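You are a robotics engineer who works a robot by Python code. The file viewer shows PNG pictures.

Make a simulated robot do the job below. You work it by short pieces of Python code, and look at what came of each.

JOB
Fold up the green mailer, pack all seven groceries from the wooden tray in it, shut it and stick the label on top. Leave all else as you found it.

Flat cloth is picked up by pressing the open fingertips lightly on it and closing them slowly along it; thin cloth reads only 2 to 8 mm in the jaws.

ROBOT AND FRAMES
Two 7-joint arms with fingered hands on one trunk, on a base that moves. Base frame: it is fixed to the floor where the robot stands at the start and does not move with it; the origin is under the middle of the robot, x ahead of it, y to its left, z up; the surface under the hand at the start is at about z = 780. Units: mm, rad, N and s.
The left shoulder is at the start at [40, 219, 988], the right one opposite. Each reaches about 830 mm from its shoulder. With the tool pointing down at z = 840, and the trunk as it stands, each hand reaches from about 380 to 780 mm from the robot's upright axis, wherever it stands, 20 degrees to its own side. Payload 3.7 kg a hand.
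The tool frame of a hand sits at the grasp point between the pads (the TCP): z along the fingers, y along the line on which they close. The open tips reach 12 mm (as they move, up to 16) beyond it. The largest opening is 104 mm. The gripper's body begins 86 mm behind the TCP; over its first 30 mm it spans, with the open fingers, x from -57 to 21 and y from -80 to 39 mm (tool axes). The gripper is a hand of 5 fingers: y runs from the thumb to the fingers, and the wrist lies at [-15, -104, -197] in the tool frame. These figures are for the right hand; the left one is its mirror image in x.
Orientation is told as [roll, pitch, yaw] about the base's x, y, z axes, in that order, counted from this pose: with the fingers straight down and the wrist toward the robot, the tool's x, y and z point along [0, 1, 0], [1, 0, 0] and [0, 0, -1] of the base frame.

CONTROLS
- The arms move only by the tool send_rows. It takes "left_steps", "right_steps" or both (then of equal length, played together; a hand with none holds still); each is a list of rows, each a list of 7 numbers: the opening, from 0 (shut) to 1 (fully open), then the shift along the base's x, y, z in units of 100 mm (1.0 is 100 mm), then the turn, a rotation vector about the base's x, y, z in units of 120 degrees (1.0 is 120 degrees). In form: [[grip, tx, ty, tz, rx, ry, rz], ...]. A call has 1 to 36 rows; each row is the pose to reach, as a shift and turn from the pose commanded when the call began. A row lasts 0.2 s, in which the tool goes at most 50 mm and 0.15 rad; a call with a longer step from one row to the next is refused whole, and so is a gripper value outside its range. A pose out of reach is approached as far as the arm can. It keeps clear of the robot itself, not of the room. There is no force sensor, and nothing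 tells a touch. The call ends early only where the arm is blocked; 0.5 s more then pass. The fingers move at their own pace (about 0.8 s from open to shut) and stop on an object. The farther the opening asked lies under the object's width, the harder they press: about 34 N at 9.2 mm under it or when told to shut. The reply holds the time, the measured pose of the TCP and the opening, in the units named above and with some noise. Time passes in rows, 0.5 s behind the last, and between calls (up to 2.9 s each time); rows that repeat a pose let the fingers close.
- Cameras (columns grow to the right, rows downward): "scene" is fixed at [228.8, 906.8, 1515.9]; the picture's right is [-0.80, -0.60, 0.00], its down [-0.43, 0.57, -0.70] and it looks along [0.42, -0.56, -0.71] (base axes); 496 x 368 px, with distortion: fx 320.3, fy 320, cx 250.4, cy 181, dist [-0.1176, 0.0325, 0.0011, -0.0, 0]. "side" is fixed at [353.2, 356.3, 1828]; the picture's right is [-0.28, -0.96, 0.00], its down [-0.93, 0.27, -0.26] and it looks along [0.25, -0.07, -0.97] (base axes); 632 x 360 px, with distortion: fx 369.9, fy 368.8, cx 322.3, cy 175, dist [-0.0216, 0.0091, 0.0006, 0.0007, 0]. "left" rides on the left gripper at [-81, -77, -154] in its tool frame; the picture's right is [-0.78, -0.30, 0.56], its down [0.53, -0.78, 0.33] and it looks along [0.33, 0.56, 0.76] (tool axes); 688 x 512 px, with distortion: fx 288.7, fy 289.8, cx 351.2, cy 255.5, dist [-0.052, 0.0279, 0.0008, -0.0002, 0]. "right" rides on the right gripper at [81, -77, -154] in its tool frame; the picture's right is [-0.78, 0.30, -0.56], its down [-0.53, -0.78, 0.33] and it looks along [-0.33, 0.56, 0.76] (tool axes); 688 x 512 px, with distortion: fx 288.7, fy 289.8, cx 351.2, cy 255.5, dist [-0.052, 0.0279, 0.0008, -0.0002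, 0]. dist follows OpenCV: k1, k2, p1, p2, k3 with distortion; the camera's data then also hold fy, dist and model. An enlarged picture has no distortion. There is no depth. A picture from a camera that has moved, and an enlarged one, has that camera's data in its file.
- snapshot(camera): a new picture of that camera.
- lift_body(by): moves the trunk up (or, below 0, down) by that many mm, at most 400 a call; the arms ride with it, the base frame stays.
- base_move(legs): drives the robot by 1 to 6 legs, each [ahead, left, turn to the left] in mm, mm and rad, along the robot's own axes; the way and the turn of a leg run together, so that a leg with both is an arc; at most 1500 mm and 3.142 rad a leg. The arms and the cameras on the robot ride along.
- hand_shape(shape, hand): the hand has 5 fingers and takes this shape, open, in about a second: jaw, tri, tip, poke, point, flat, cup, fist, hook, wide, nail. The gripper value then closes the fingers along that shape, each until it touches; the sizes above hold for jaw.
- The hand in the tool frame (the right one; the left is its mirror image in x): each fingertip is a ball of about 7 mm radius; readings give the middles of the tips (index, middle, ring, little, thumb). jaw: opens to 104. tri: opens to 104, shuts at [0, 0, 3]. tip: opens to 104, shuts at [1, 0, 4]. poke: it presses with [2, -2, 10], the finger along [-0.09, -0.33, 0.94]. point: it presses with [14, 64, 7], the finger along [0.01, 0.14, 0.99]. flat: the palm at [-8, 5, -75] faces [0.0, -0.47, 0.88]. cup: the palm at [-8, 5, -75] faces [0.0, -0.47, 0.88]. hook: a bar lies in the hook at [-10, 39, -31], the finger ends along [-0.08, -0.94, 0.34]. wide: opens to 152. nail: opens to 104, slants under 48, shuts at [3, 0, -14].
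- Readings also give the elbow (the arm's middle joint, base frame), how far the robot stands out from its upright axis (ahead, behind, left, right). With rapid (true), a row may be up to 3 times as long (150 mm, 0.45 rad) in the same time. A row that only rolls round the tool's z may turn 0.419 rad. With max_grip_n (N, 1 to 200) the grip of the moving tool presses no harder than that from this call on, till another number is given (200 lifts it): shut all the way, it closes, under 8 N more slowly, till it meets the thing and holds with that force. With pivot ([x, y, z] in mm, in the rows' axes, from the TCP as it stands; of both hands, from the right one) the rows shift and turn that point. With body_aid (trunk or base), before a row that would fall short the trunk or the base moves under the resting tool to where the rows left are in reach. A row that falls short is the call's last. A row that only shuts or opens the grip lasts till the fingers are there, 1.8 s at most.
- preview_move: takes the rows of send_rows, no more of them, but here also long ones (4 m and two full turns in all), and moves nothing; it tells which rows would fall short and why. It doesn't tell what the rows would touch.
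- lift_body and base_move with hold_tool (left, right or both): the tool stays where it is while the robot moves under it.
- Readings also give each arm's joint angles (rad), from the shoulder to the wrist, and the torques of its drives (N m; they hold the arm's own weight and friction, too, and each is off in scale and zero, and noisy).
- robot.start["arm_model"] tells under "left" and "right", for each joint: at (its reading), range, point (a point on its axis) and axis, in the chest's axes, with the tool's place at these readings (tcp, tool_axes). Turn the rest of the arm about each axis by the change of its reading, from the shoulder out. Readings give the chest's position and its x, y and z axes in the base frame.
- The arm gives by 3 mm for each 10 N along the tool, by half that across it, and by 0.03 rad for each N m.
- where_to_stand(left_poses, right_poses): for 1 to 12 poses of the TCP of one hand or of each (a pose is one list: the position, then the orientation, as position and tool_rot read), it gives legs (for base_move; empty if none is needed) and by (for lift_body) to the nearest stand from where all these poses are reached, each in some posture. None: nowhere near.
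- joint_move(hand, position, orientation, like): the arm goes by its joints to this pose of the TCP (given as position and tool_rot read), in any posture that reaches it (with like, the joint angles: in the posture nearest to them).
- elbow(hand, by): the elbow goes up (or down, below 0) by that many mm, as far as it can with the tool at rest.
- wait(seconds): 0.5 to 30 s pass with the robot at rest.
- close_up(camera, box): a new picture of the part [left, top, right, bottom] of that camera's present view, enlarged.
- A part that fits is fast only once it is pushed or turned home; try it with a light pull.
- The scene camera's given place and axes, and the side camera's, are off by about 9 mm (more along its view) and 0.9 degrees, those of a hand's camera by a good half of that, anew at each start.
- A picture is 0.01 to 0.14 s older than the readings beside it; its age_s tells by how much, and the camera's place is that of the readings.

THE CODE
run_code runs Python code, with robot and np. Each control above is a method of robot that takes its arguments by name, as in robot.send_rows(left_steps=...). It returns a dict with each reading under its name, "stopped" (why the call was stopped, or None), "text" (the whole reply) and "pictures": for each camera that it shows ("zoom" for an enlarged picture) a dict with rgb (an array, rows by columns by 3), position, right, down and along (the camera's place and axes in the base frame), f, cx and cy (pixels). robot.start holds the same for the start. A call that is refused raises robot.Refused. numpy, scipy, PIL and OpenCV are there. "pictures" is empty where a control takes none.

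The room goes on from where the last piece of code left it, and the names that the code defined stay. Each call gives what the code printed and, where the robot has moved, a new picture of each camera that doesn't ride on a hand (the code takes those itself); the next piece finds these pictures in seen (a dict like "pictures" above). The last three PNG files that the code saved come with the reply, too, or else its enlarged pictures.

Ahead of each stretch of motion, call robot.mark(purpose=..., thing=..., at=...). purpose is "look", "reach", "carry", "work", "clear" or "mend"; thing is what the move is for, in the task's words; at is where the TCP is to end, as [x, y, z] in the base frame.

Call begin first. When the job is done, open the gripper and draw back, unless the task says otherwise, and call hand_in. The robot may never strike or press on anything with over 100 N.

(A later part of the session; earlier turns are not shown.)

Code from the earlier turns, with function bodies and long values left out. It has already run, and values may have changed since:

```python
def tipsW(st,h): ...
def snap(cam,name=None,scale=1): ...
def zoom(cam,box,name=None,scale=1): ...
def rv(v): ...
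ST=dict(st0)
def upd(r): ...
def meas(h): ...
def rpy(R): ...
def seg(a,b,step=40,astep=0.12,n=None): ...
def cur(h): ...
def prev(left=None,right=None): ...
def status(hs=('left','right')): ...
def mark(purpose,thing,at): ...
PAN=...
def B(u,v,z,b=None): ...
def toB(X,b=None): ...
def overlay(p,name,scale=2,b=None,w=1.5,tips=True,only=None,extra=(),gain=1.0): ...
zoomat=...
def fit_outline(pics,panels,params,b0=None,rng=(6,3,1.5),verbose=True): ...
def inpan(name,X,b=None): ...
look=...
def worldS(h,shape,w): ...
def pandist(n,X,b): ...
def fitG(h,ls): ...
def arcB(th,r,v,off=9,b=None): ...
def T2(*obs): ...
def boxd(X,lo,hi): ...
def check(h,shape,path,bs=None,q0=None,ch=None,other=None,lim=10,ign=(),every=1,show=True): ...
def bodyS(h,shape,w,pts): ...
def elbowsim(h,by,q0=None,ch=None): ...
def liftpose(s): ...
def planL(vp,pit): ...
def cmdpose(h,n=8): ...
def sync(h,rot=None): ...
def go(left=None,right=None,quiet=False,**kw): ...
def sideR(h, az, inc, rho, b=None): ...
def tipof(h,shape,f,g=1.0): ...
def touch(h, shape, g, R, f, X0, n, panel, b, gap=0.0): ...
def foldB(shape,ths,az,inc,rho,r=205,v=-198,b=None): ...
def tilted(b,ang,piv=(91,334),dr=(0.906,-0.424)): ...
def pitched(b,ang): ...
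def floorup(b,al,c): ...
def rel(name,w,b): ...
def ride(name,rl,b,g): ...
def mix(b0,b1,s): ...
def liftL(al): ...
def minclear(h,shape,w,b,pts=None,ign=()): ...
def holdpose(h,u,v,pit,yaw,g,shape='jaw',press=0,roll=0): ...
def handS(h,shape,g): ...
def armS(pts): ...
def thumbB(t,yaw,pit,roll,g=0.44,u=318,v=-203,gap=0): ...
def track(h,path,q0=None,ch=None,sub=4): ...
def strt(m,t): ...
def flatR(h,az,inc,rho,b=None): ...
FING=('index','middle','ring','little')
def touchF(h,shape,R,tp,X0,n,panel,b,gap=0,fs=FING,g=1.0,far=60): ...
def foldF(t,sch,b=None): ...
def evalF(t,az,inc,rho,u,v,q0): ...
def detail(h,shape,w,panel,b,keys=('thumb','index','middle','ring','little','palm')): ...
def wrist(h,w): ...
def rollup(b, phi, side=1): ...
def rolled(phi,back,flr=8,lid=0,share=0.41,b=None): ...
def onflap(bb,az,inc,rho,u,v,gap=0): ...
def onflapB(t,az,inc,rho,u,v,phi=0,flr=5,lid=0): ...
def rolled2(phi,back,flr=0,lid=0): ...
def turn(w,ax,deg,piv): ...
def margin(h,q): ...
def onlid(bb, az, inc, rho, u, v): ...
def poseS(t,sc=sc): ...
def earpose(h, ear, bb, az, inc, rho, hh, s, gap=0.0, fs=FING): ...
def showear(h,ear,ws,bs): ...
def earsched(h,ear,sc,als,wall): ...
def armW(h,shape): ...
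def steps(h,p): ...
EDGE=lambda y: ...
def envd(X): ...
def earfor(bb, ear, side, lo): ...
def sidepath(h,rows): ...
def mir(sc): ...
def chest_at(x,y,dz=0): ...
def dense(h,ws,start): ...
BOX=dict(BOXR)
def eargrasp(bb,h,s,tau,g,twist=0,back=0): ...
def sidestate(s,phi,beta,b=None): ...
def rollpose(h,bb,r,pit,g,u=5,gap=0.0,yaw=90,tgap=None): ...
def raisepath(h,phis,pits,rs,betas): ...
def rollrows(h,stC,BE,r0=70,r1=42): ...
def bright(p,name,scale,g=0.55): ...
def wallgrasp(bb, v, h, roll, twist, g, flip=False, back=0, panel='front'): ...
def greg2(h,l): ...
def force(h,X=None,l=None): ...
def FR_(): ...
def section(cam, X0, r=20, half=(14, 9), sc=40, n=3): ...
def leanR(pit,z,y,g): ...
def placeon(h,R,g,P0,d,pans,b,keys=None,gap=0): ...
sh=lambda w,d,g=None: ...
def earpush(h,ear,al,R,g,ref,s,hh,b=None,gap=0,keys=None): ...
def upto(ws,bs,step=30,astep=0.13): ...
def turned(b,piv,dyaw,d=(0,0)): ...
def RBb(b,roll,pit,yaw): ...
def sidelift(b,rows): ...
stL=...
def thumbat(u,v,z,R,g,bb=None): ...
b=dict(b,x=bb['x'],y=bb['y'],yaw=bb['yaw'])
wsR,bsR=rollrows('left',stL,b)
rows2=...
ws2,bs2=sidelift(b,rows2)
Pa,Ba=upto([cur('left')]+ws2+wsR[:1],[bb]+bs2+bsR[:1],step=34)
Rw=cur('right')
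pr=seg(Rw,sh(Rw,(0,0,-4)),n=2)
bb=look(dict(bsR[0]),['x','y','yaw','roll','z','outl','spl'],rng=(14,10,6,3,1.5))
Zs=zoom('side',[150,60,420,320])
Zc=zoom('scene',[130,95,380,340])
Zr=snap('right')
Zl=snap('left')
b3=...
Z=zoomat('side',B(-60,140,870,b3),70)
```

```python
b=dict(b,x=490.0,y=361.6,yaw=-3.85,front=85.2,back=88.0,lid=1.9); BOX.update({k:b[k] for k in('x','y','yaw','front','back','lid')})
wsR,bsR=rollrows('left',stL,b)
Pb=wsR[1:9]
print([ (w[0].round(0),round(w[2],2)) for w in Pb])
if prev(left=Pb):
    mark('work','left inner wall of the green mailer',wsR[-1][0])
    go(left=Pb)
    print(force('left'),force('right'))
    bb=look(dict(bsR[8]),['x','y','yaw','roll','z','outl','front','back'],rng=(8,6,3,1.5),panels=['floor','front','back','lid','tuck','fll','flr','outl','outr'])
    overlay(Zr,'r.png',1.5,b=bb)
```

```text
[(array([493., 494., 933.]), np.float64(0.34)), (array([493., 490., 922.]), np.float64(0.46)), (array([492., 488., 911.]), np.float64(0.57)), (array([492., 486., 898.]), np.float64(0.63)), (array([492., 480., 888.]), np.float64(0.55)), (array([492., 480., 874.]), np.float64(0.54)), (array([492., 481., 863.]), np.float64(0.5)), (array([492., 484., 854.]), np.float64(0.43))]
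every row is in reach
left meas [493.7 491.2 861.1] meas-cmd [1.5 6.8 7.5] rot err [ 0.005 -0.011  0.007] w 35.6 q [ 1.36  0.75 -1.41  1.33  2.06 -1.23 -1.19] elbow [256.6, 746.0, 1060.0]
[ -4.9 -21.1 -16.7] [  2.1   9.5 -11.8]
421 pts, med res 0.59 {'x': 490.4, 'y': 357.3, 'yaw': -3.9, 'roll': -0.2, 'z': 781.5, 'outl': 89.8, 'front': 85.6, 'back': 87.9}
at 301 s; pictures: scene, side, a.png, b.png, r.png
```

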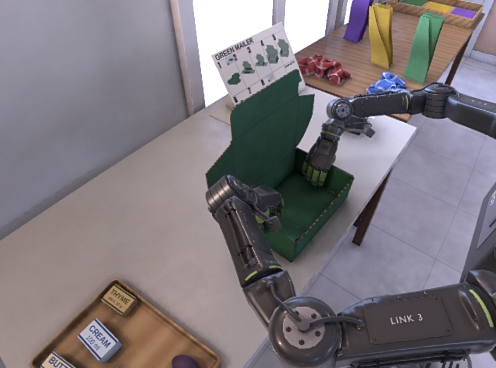

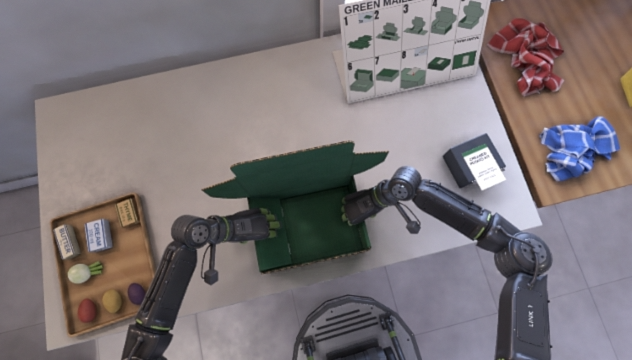

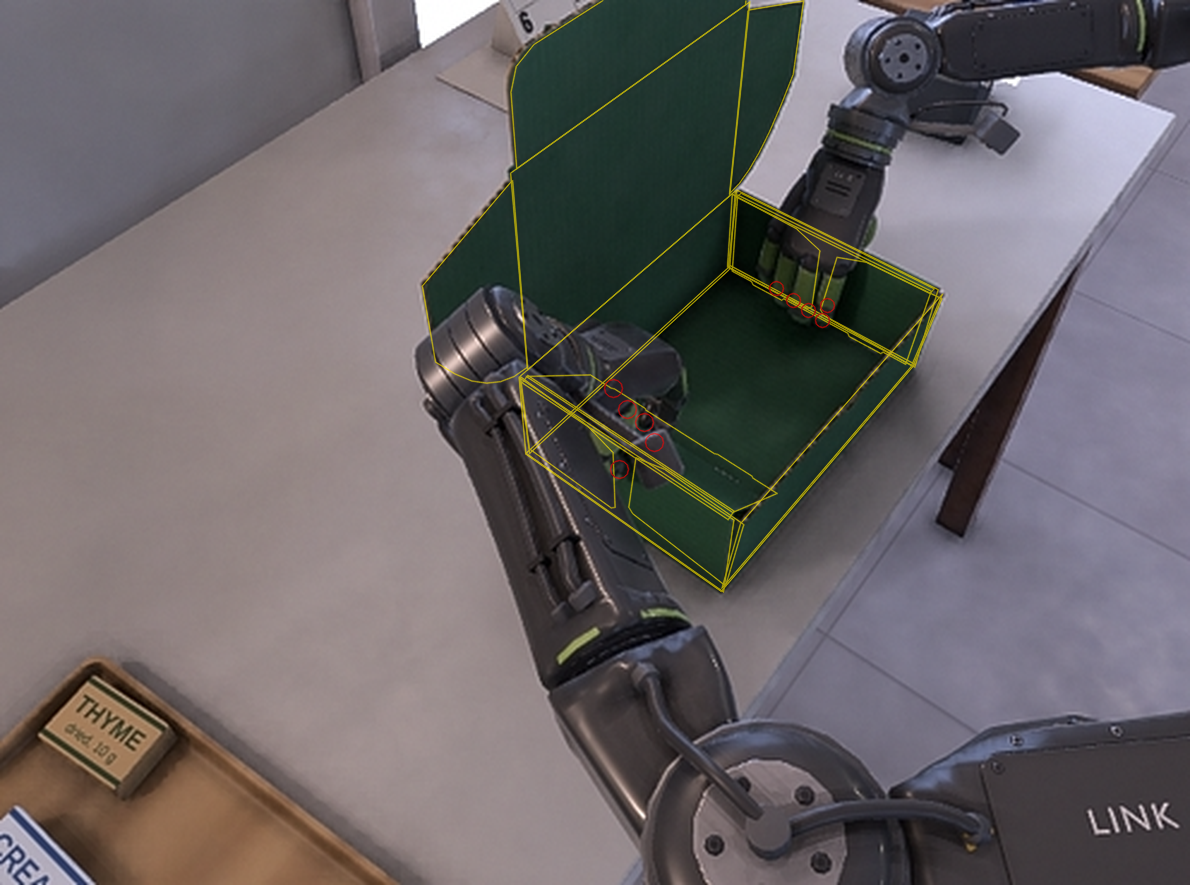

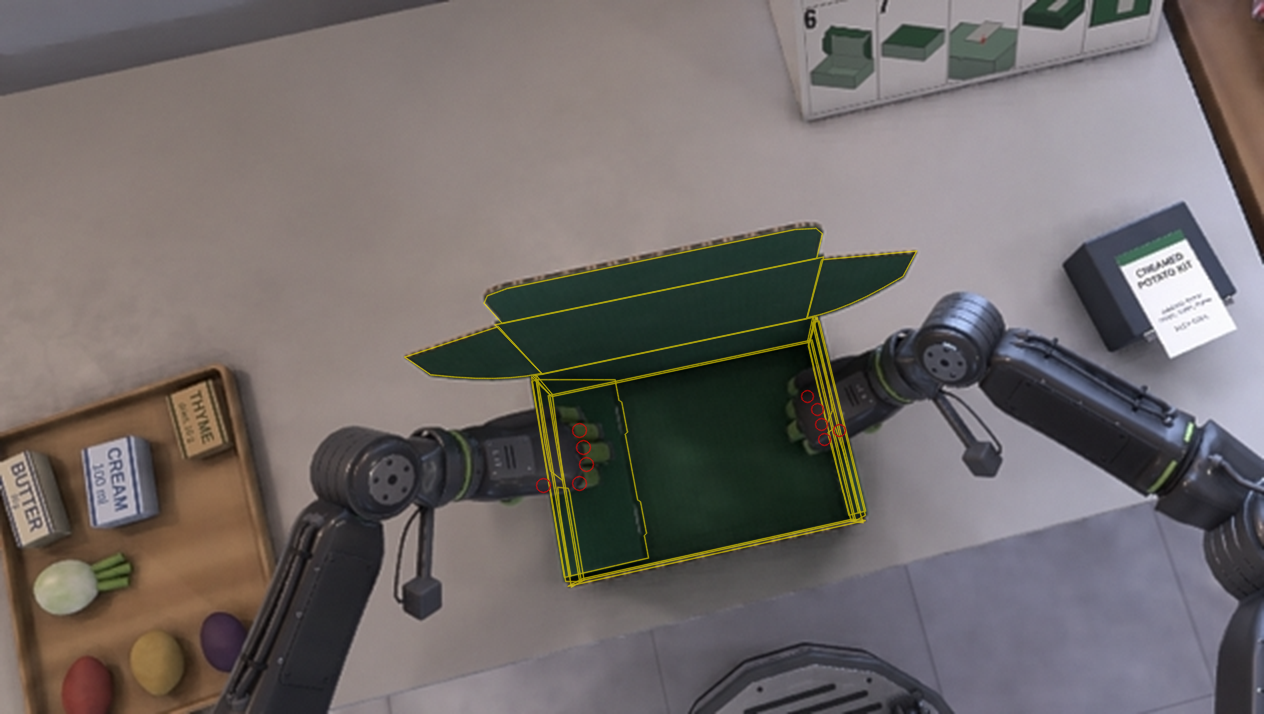

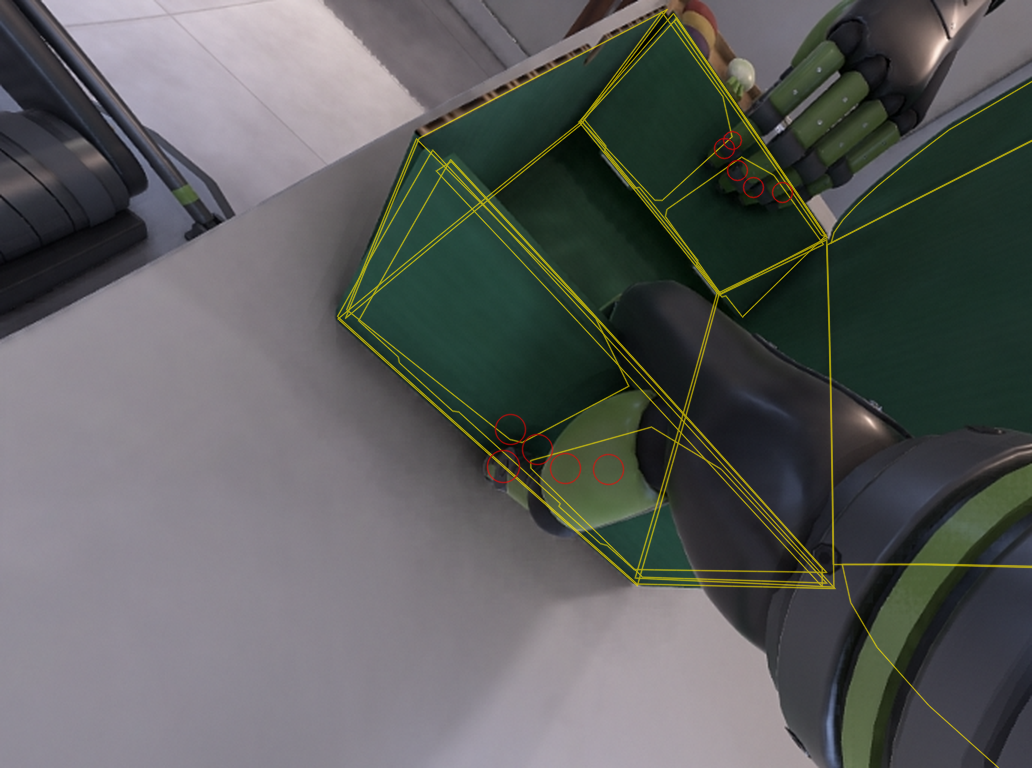

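```python
bb=dict(bb,roll=0,z=781.2)
for nm,X in zip(['index','middle','ring','little','thumb'],tipsW(ST,'left')): print(nm,toB(X,bb).round(1),inpan('inl',X[None],bb).round(1),pandist('outl',X[None],bb).round(1))
Pm,Rm=meas('left'); print([ (Rm.T@(X-Pm)).round(1) for X in tipsW(ST,'left')]); print({k:v[-1,:3].round(1) for k,v in handS('left','jaw',0.43).items() if k in FING+['thumb']} if isinstance(FING,list) else '')
Z=zoomat('right',B(0,100,840,bb),75); overlay(Z,'z.png',1.6,b=bb,only=['inl','outl','spl'],gain=1.8)
Z2=zoomat('left',B(-60,130,850,bb),70); overlay(Z2,'z2.png',1.6,b=bb,only=['inl','outl','spl','front','efl'],gain=1.6)
Zl=snap('left'); overlay(Zl,'l.png',1.5,b=bb,only=['inl','outl','spl'],gain=1.3)
```

```text
index [-10.6 116.  860.4] [[-10.6 269.9  -0.6]] [25.8]
middle [  5.7 106.4 861.2] [[  5.7 276.8  -7.3]] [35.4]
ring [ 22.2 106.  863.3] [[ 22.2 275.7  -9.2]] [35.8]
little [ 36.4 105.4 875.6] [[ 36.4 268.3 -19. ]] [36.4]
thumb [ -5.6 150.3 859. ] [[ -5.6 244.4  22.4]] [5.5]
[array([-4.9, 17.7,  1.8]), array([11.3, 27.4,  1.8]), array([27.8, 28.1, -0.1]), array([ 42.1,  29.5, -12.2]), array([  0.3, -16.6,   1. ])]
at 302 s; pictures: z.png, z2.png, l.png
```

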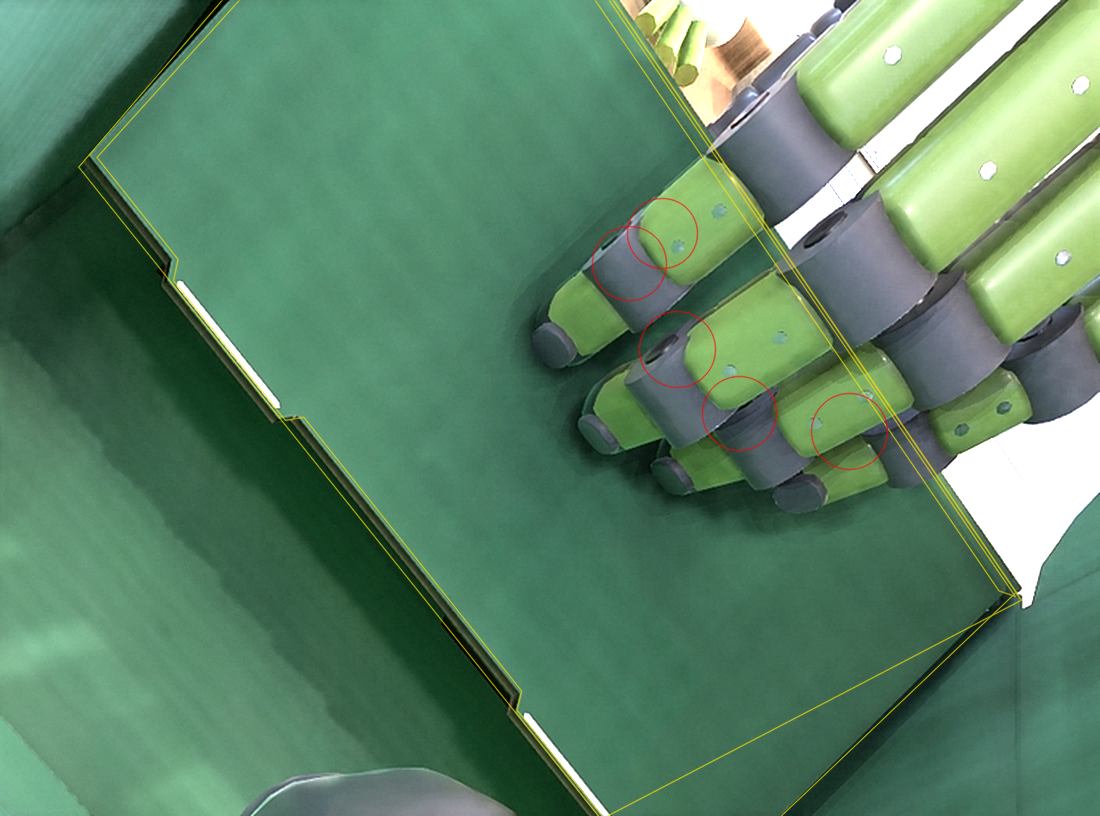

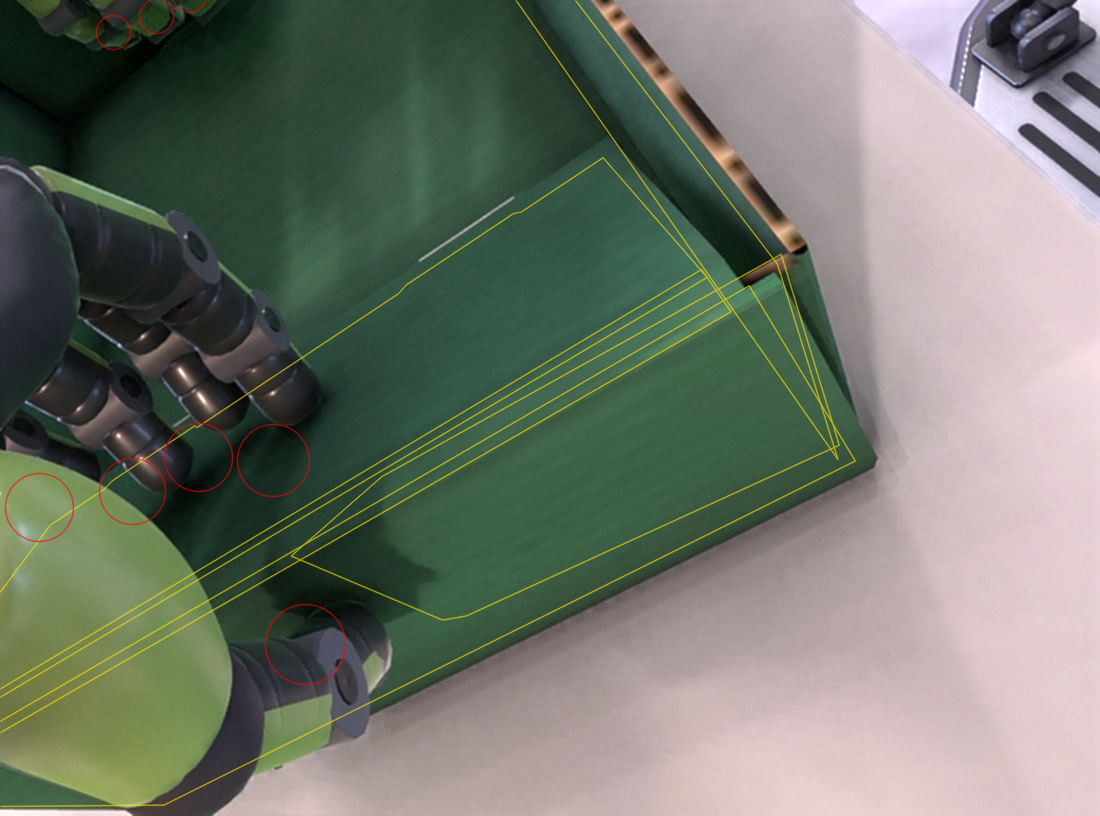

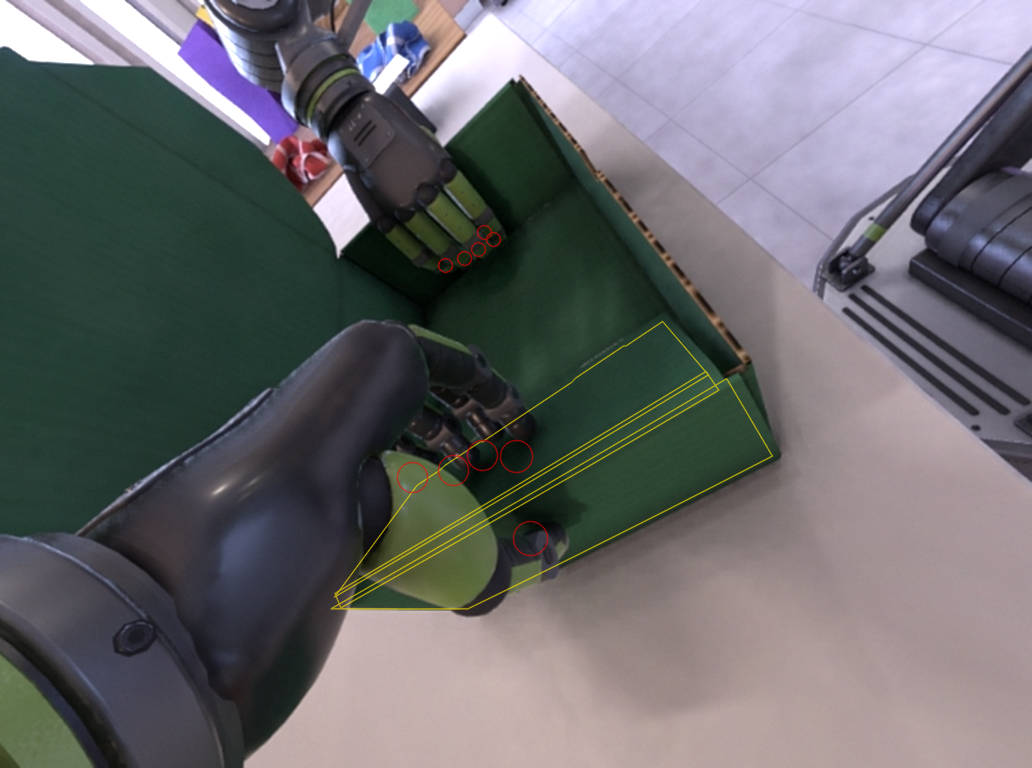

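```python
r=robot.snapshot(camera='left'); print([k for k in r.keys()])
if 'left_joint angles' not in r: r=robot.wait(seconds=0.5)
upd(r); status(); print(force('left'),force('right'))
bb=look(bb,['x','y','yaw','outl','front','back'],rng=(8,6,3,1.5),panels=['floor','front','back','lid','tuck','fll','flr','outl','outr'])
for nm,X in zip(['index','middle','ring','little','thumb'],tipsW(ST,'left')): print(nm,toB(X,bb).round(1),inpan('inl',X[None],bb).round(1),pandist('outl',X[None],bb).round(1))
Z2=zoomat('left',B(-60,130,850,bb),70); overlay(Z2,'z2.png',1.6,b=bb,only=['inl','outl','spl','front','efl'],gain=1.6)
```

```text
['stopped', 'text', 'taken', 'pictures']
left meas [493.6 484.  855.1] meas-cmd [ 1.4 -0.4  1.5] rot err [ 0.002 -0.008  0.001] w 45.2 q [ 1.35  0.74 -1.41  1.33  2.06 -1.21 -1.19] elbow [258.6, 743.3, 1061.6]
right meas [476.3 219.7 794.6] meas-cmd [ 1.9 -2.1  6.6] rot err [-0.007  0.002  0.015] w 6.8 q [ 1.23  0.62 -1.4   1.38  1.87 -1.13 -1.12] elbow [269.1, -65.3, 1018.5]
[-2.3 -4.2 -3.7] [  2.6   6.6 -11.5]
387 pts, med res 0.59 {'x': 490.3, 'y': 358.2, 'yaw': -3.8, 'outl': 90.2, 'front': 85.6, 'back': 87.8}
index [-11.4  97.7 853.8] [[-11.4 287.5  -7.1]] [43.5]
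middle [  5.6  90.4 854.6] [[  5.6 292.5 -12.4]] [50.8]
ring [ 23.4  99.2 857. ] [[ 23.4 284.3  -8.6]] [42.]
little [ 37.1  97.2 870.1] [[ 37.1 277.4 -19.8]] [43.9]
thumb [ -5.4 152.7 850.4] [[ -5.4 247.7  31. ]] [8.5]
at 302 s; pictures: scene, side, a.png, b.png, z2.png
```

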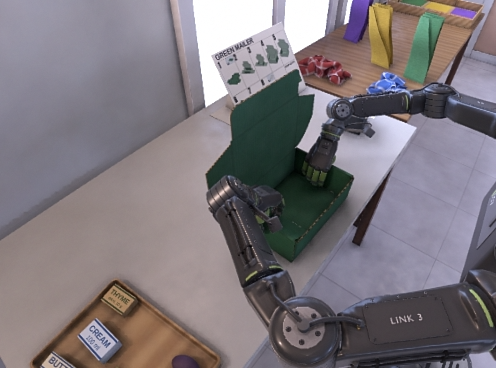

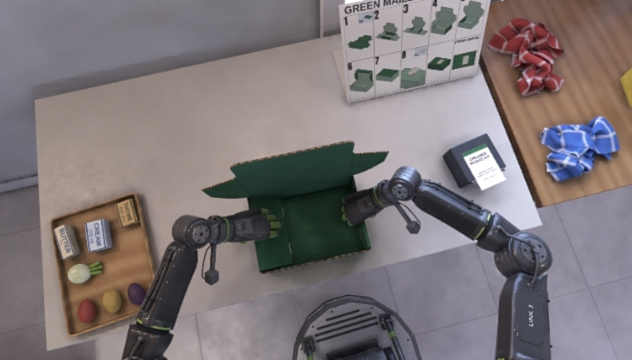

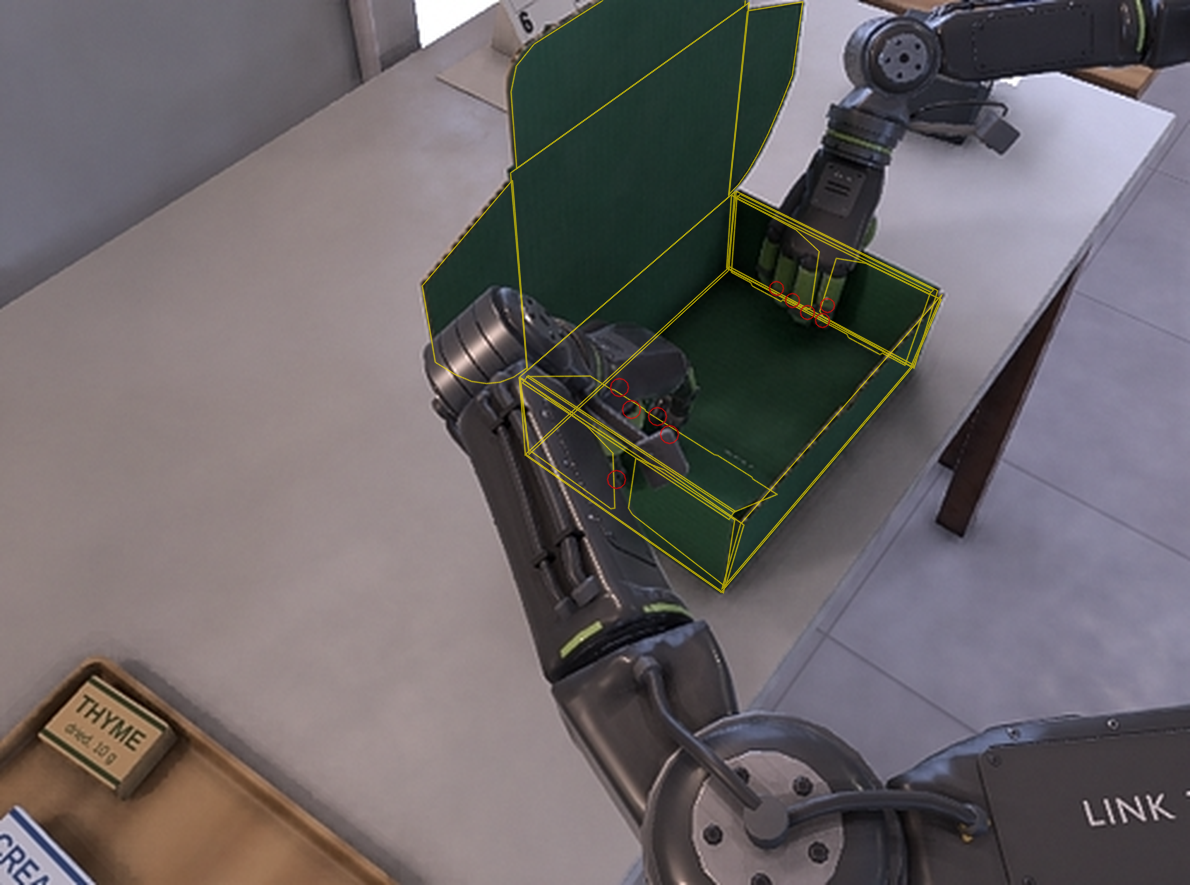

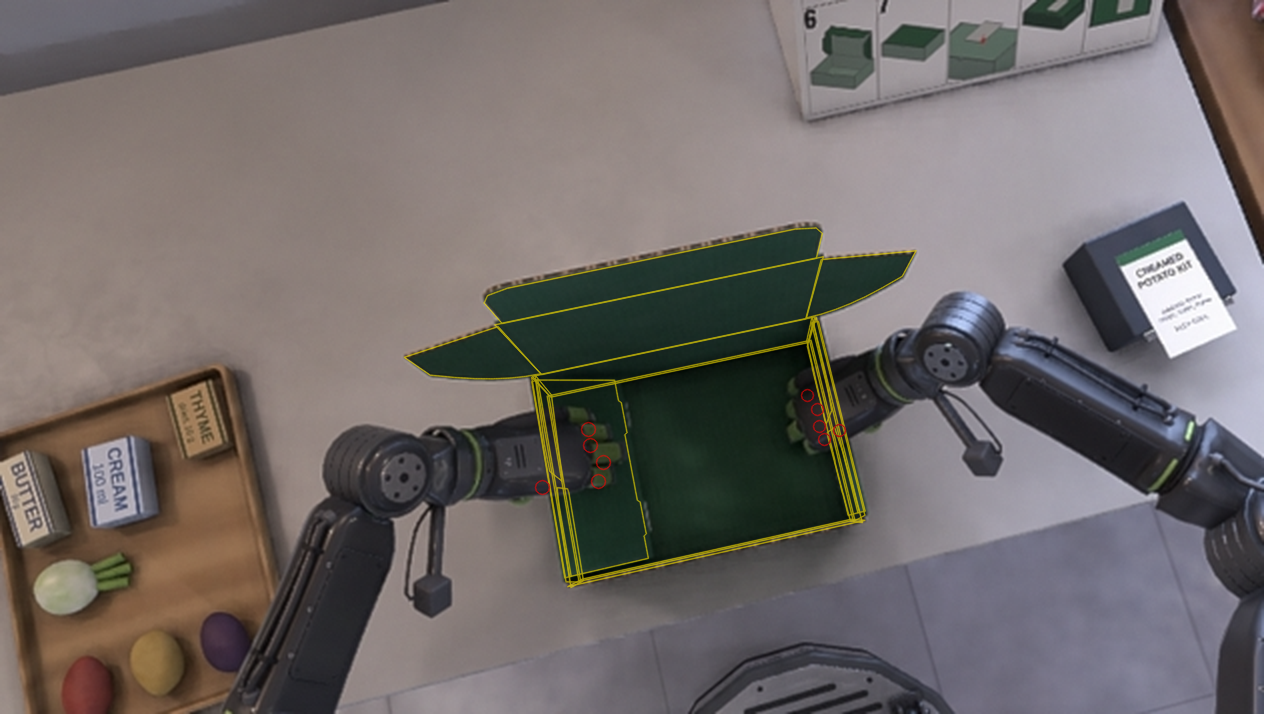

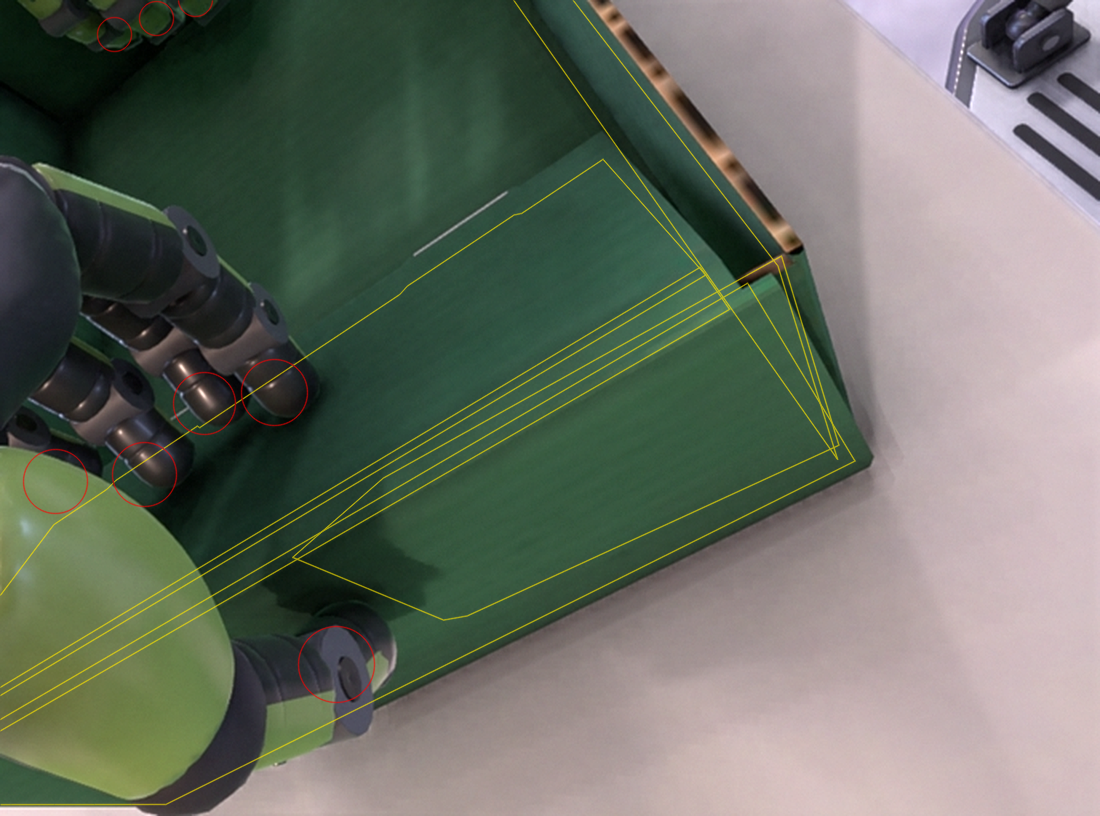

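```python
b=dict(b,x=489.5,y=358.4,yaw=-3.7,front=85.6,back=87.9); BOX.update({k:b[k] for k in('x','y','yaw','front','back','lid')})
stL2=[(90,138),(90,146),(90,154),(90,162),(90,169),(90,175),(90,180)]
wsR2,bsR2=rollrows('left',stL2,b)
print([ (w[0].round(1),round(w[2],2)) for w in wsR2])
Pb=wsR2+[(wsR2[-1][0],wsR2[-1][1],0.0)]
if prev(left=Pb):
    mark('work','left inner wall of the green mailer',Pb[-1][0])
    go(left=Pb,max_grip_n=22)
    print(force('left'),force('right'))
    bb=look(dict(bsR2[-1]),['x','y','yaw','outl','front','back'],rng=(8,6,3,1.5),panels=['floor','front','back','lid','tuck','fll','flr','outl','outr'])
    Z=zoomat('right',B(0,130,830,bb),100); overlay(Z,'z.png',1.6,b=bb,only=['inl'],gain=1.8,tips=False)
```

```text
[(array([491.6, 483.7, 848.7]), np.float64(0.39)), (array([491.8, 486.2, 844.6]), np.float64(0.34)), (array([491.9, 488.6, 841.3]), np.float64(0.28)), (array([492.1, 491.7, 838.8]), np.float64(0.23)), (array([492.3, 494.3, 837.3]), np.float64(0.18)), (array([492.4, 496.1, 836.5]), np.float64(0.13)), (array([492.5, 498.2, 836.2]), np.float64(0.1))]
every row is in reach
left meas [492.1 498.4 838.5] meas-cmd [-0.4  0.2  2.3] rot err [-0.002 -0.004 -0.003] w 25.3 q [ 1.34  0.75 -1.44  1.33  2.01 -1.22 -1.19] elbow [254.8, 746.1, 1055.4]
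[-0.1  0.8 -1.7] [  1.7   4.7 -11.3]
371 pts, med res 0.45 {'x': 490.3, 'y': 359.0, 'yaw': -3.5, 'outl': 89.8, 'front': 84.5, 'back': 87.9}
at 305 s; pictures: scene, side, a.png, b.png, z.png
```

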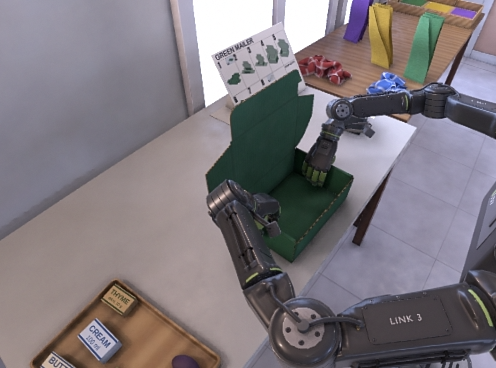

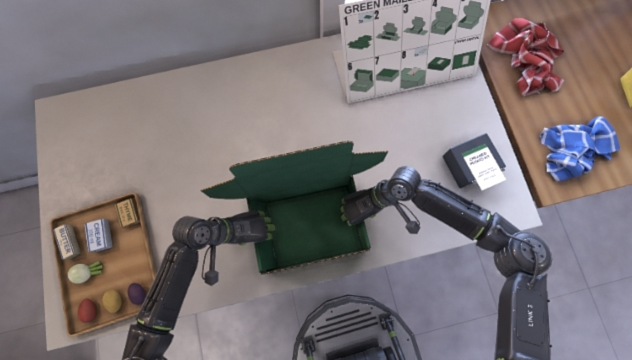

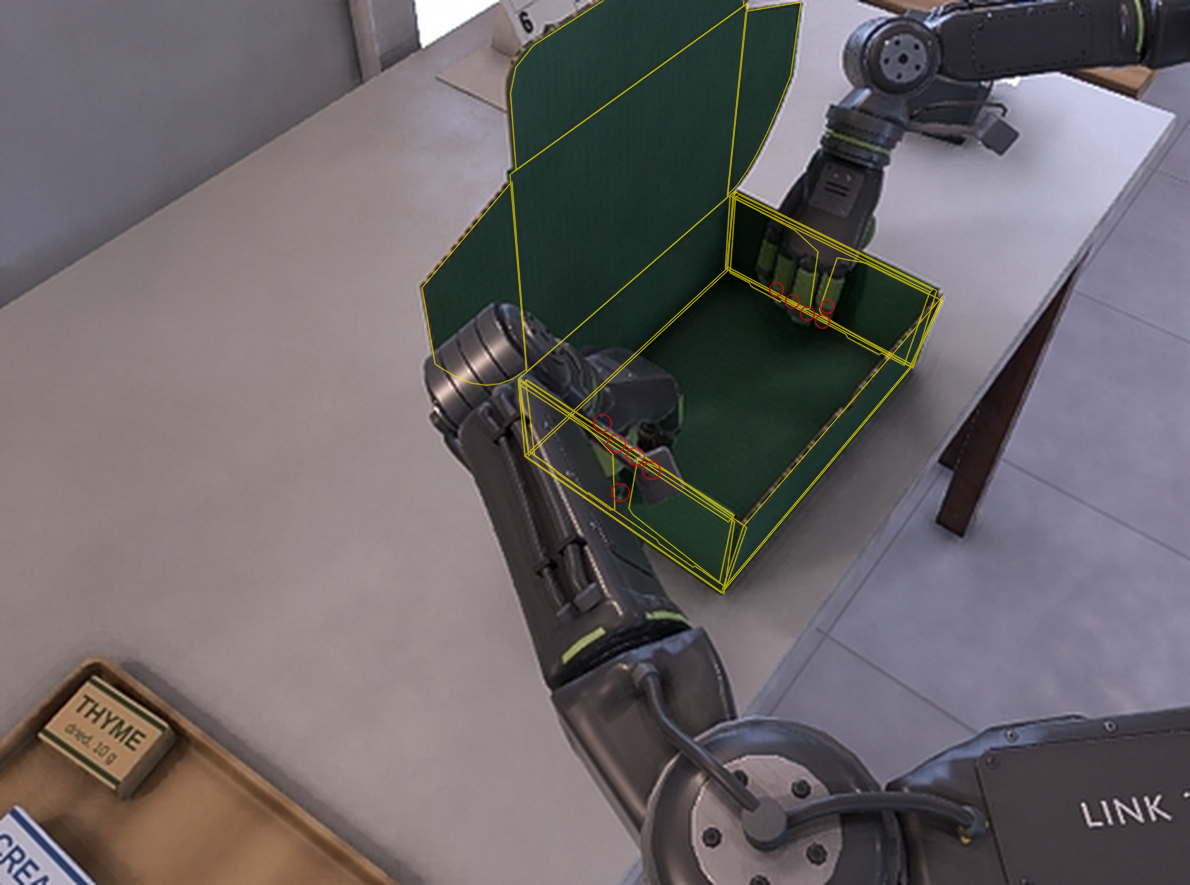

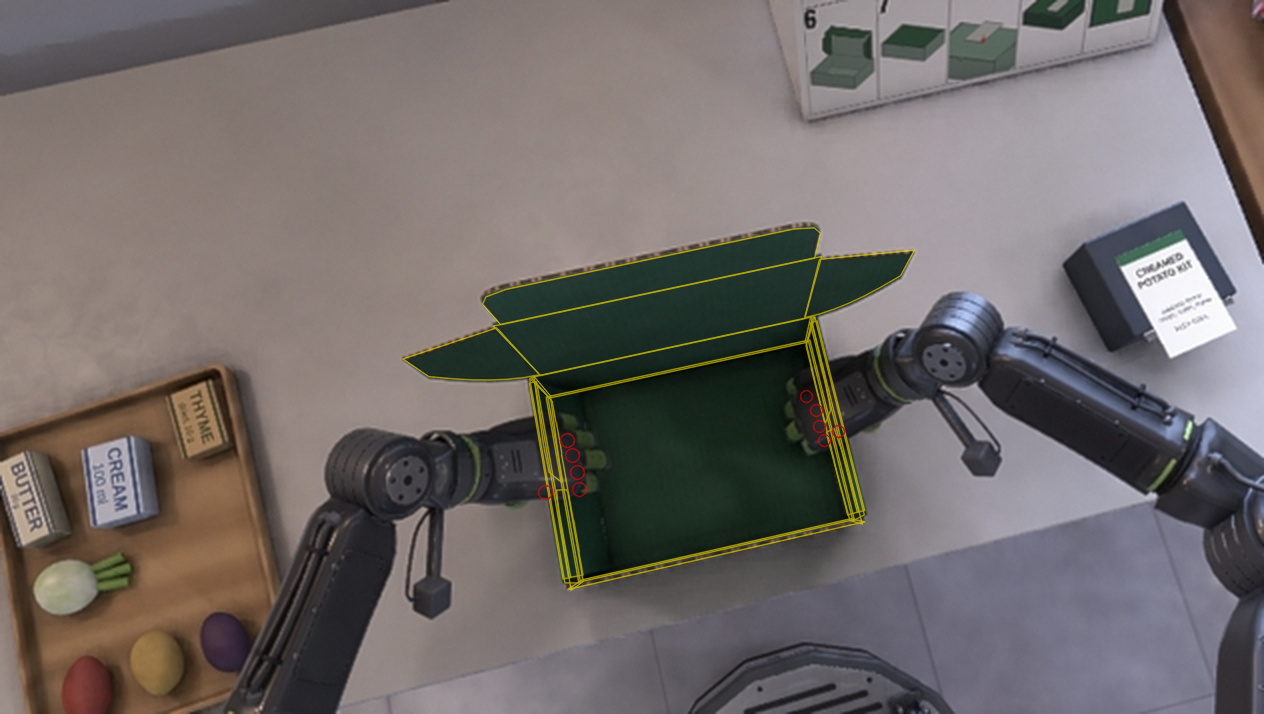

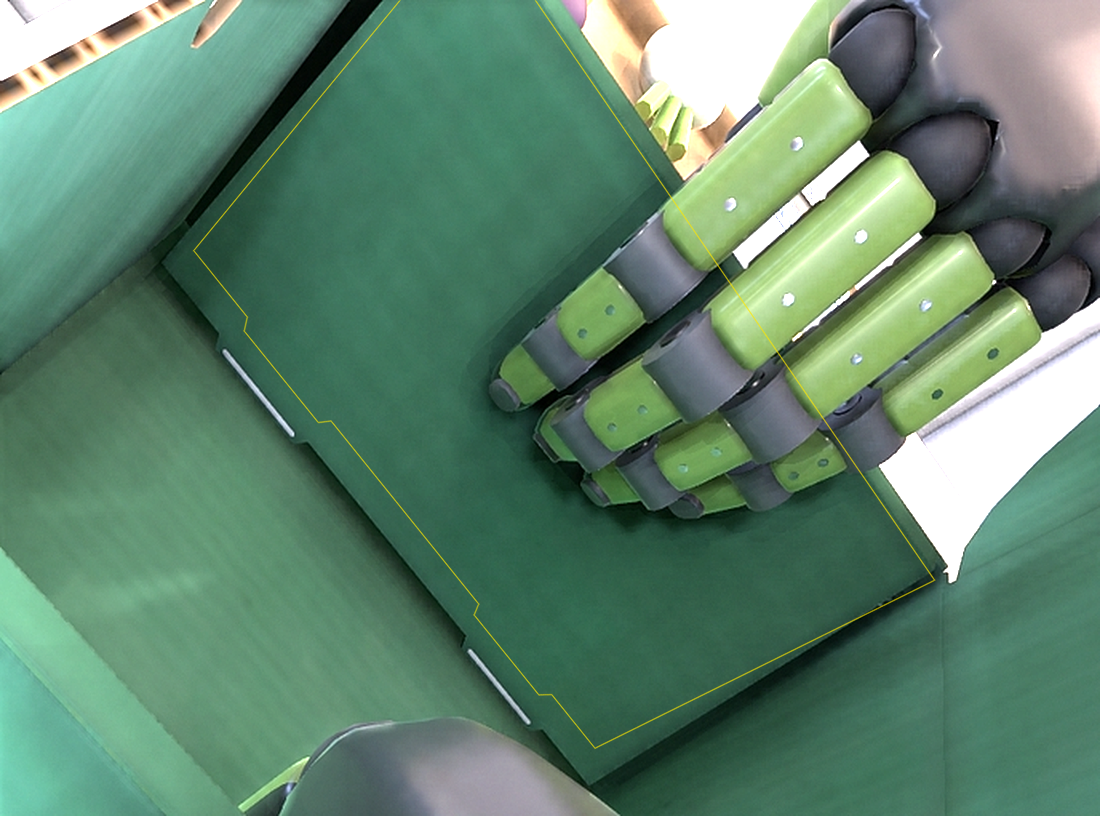

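```python
bq=sidestate('l',90,158,bb)
Za=zoomat('side',B(-50,110,790,bb),50); Zb=zoomat('right',B(-50,110,790,bb),50); Zd=zoomat('left',B(-85,135,868,bb),28)
overlay(Za,'a.png',1.6,b=bq,only=['inl','spl'],gain=1.6,tips=False); overlay(Zb,'b.png',1.5,b=bq,only=['inl','spl'],gain=1.6,tips=False); bright(Zd,'d.png',1.5)
for nm,X in zip(['index','middle','ring','little','thumb'],tipsW(ST,'left')): print(nm,toB(X,bb).round(1),inpan('inl',X[None],bq).round(1),pandist('outl',X[None],bq).round(1))
print(PAN['efl'],PAN['spl'])
```

```text
index [-12.1 119.5 833.8] [[-1.210e+01  2.879e+02  2.000e-01]] [22.]
middle [  4.  118.  835.8] [[  4.  286.7  -2. ]] [23.5]
ring [ 21.4 119.1 838. ] [[ 21.4 284.2  -1.7]] [22.4]
little [ 34.9 119.5 851.4] [[ 34.9 271.6  -6.4]] [22.]
thumb [ -8.  151.4 837.1] [[ -8.  272.9  28.6]] [6.9]
('front', (0, 139.7), (1, 0), [(-100, 139.7), (-187, 139.7), (-183, 207.3), (-171.8, 232.3), (-104.5, 232.3), (-100, 228)]) ('outl', (0, 236), (1, 0), [(-94, 236), (94, 236), (94, 243), (-94, 243)])
at 305 s; pictures: a.png, b.png, d.png
```

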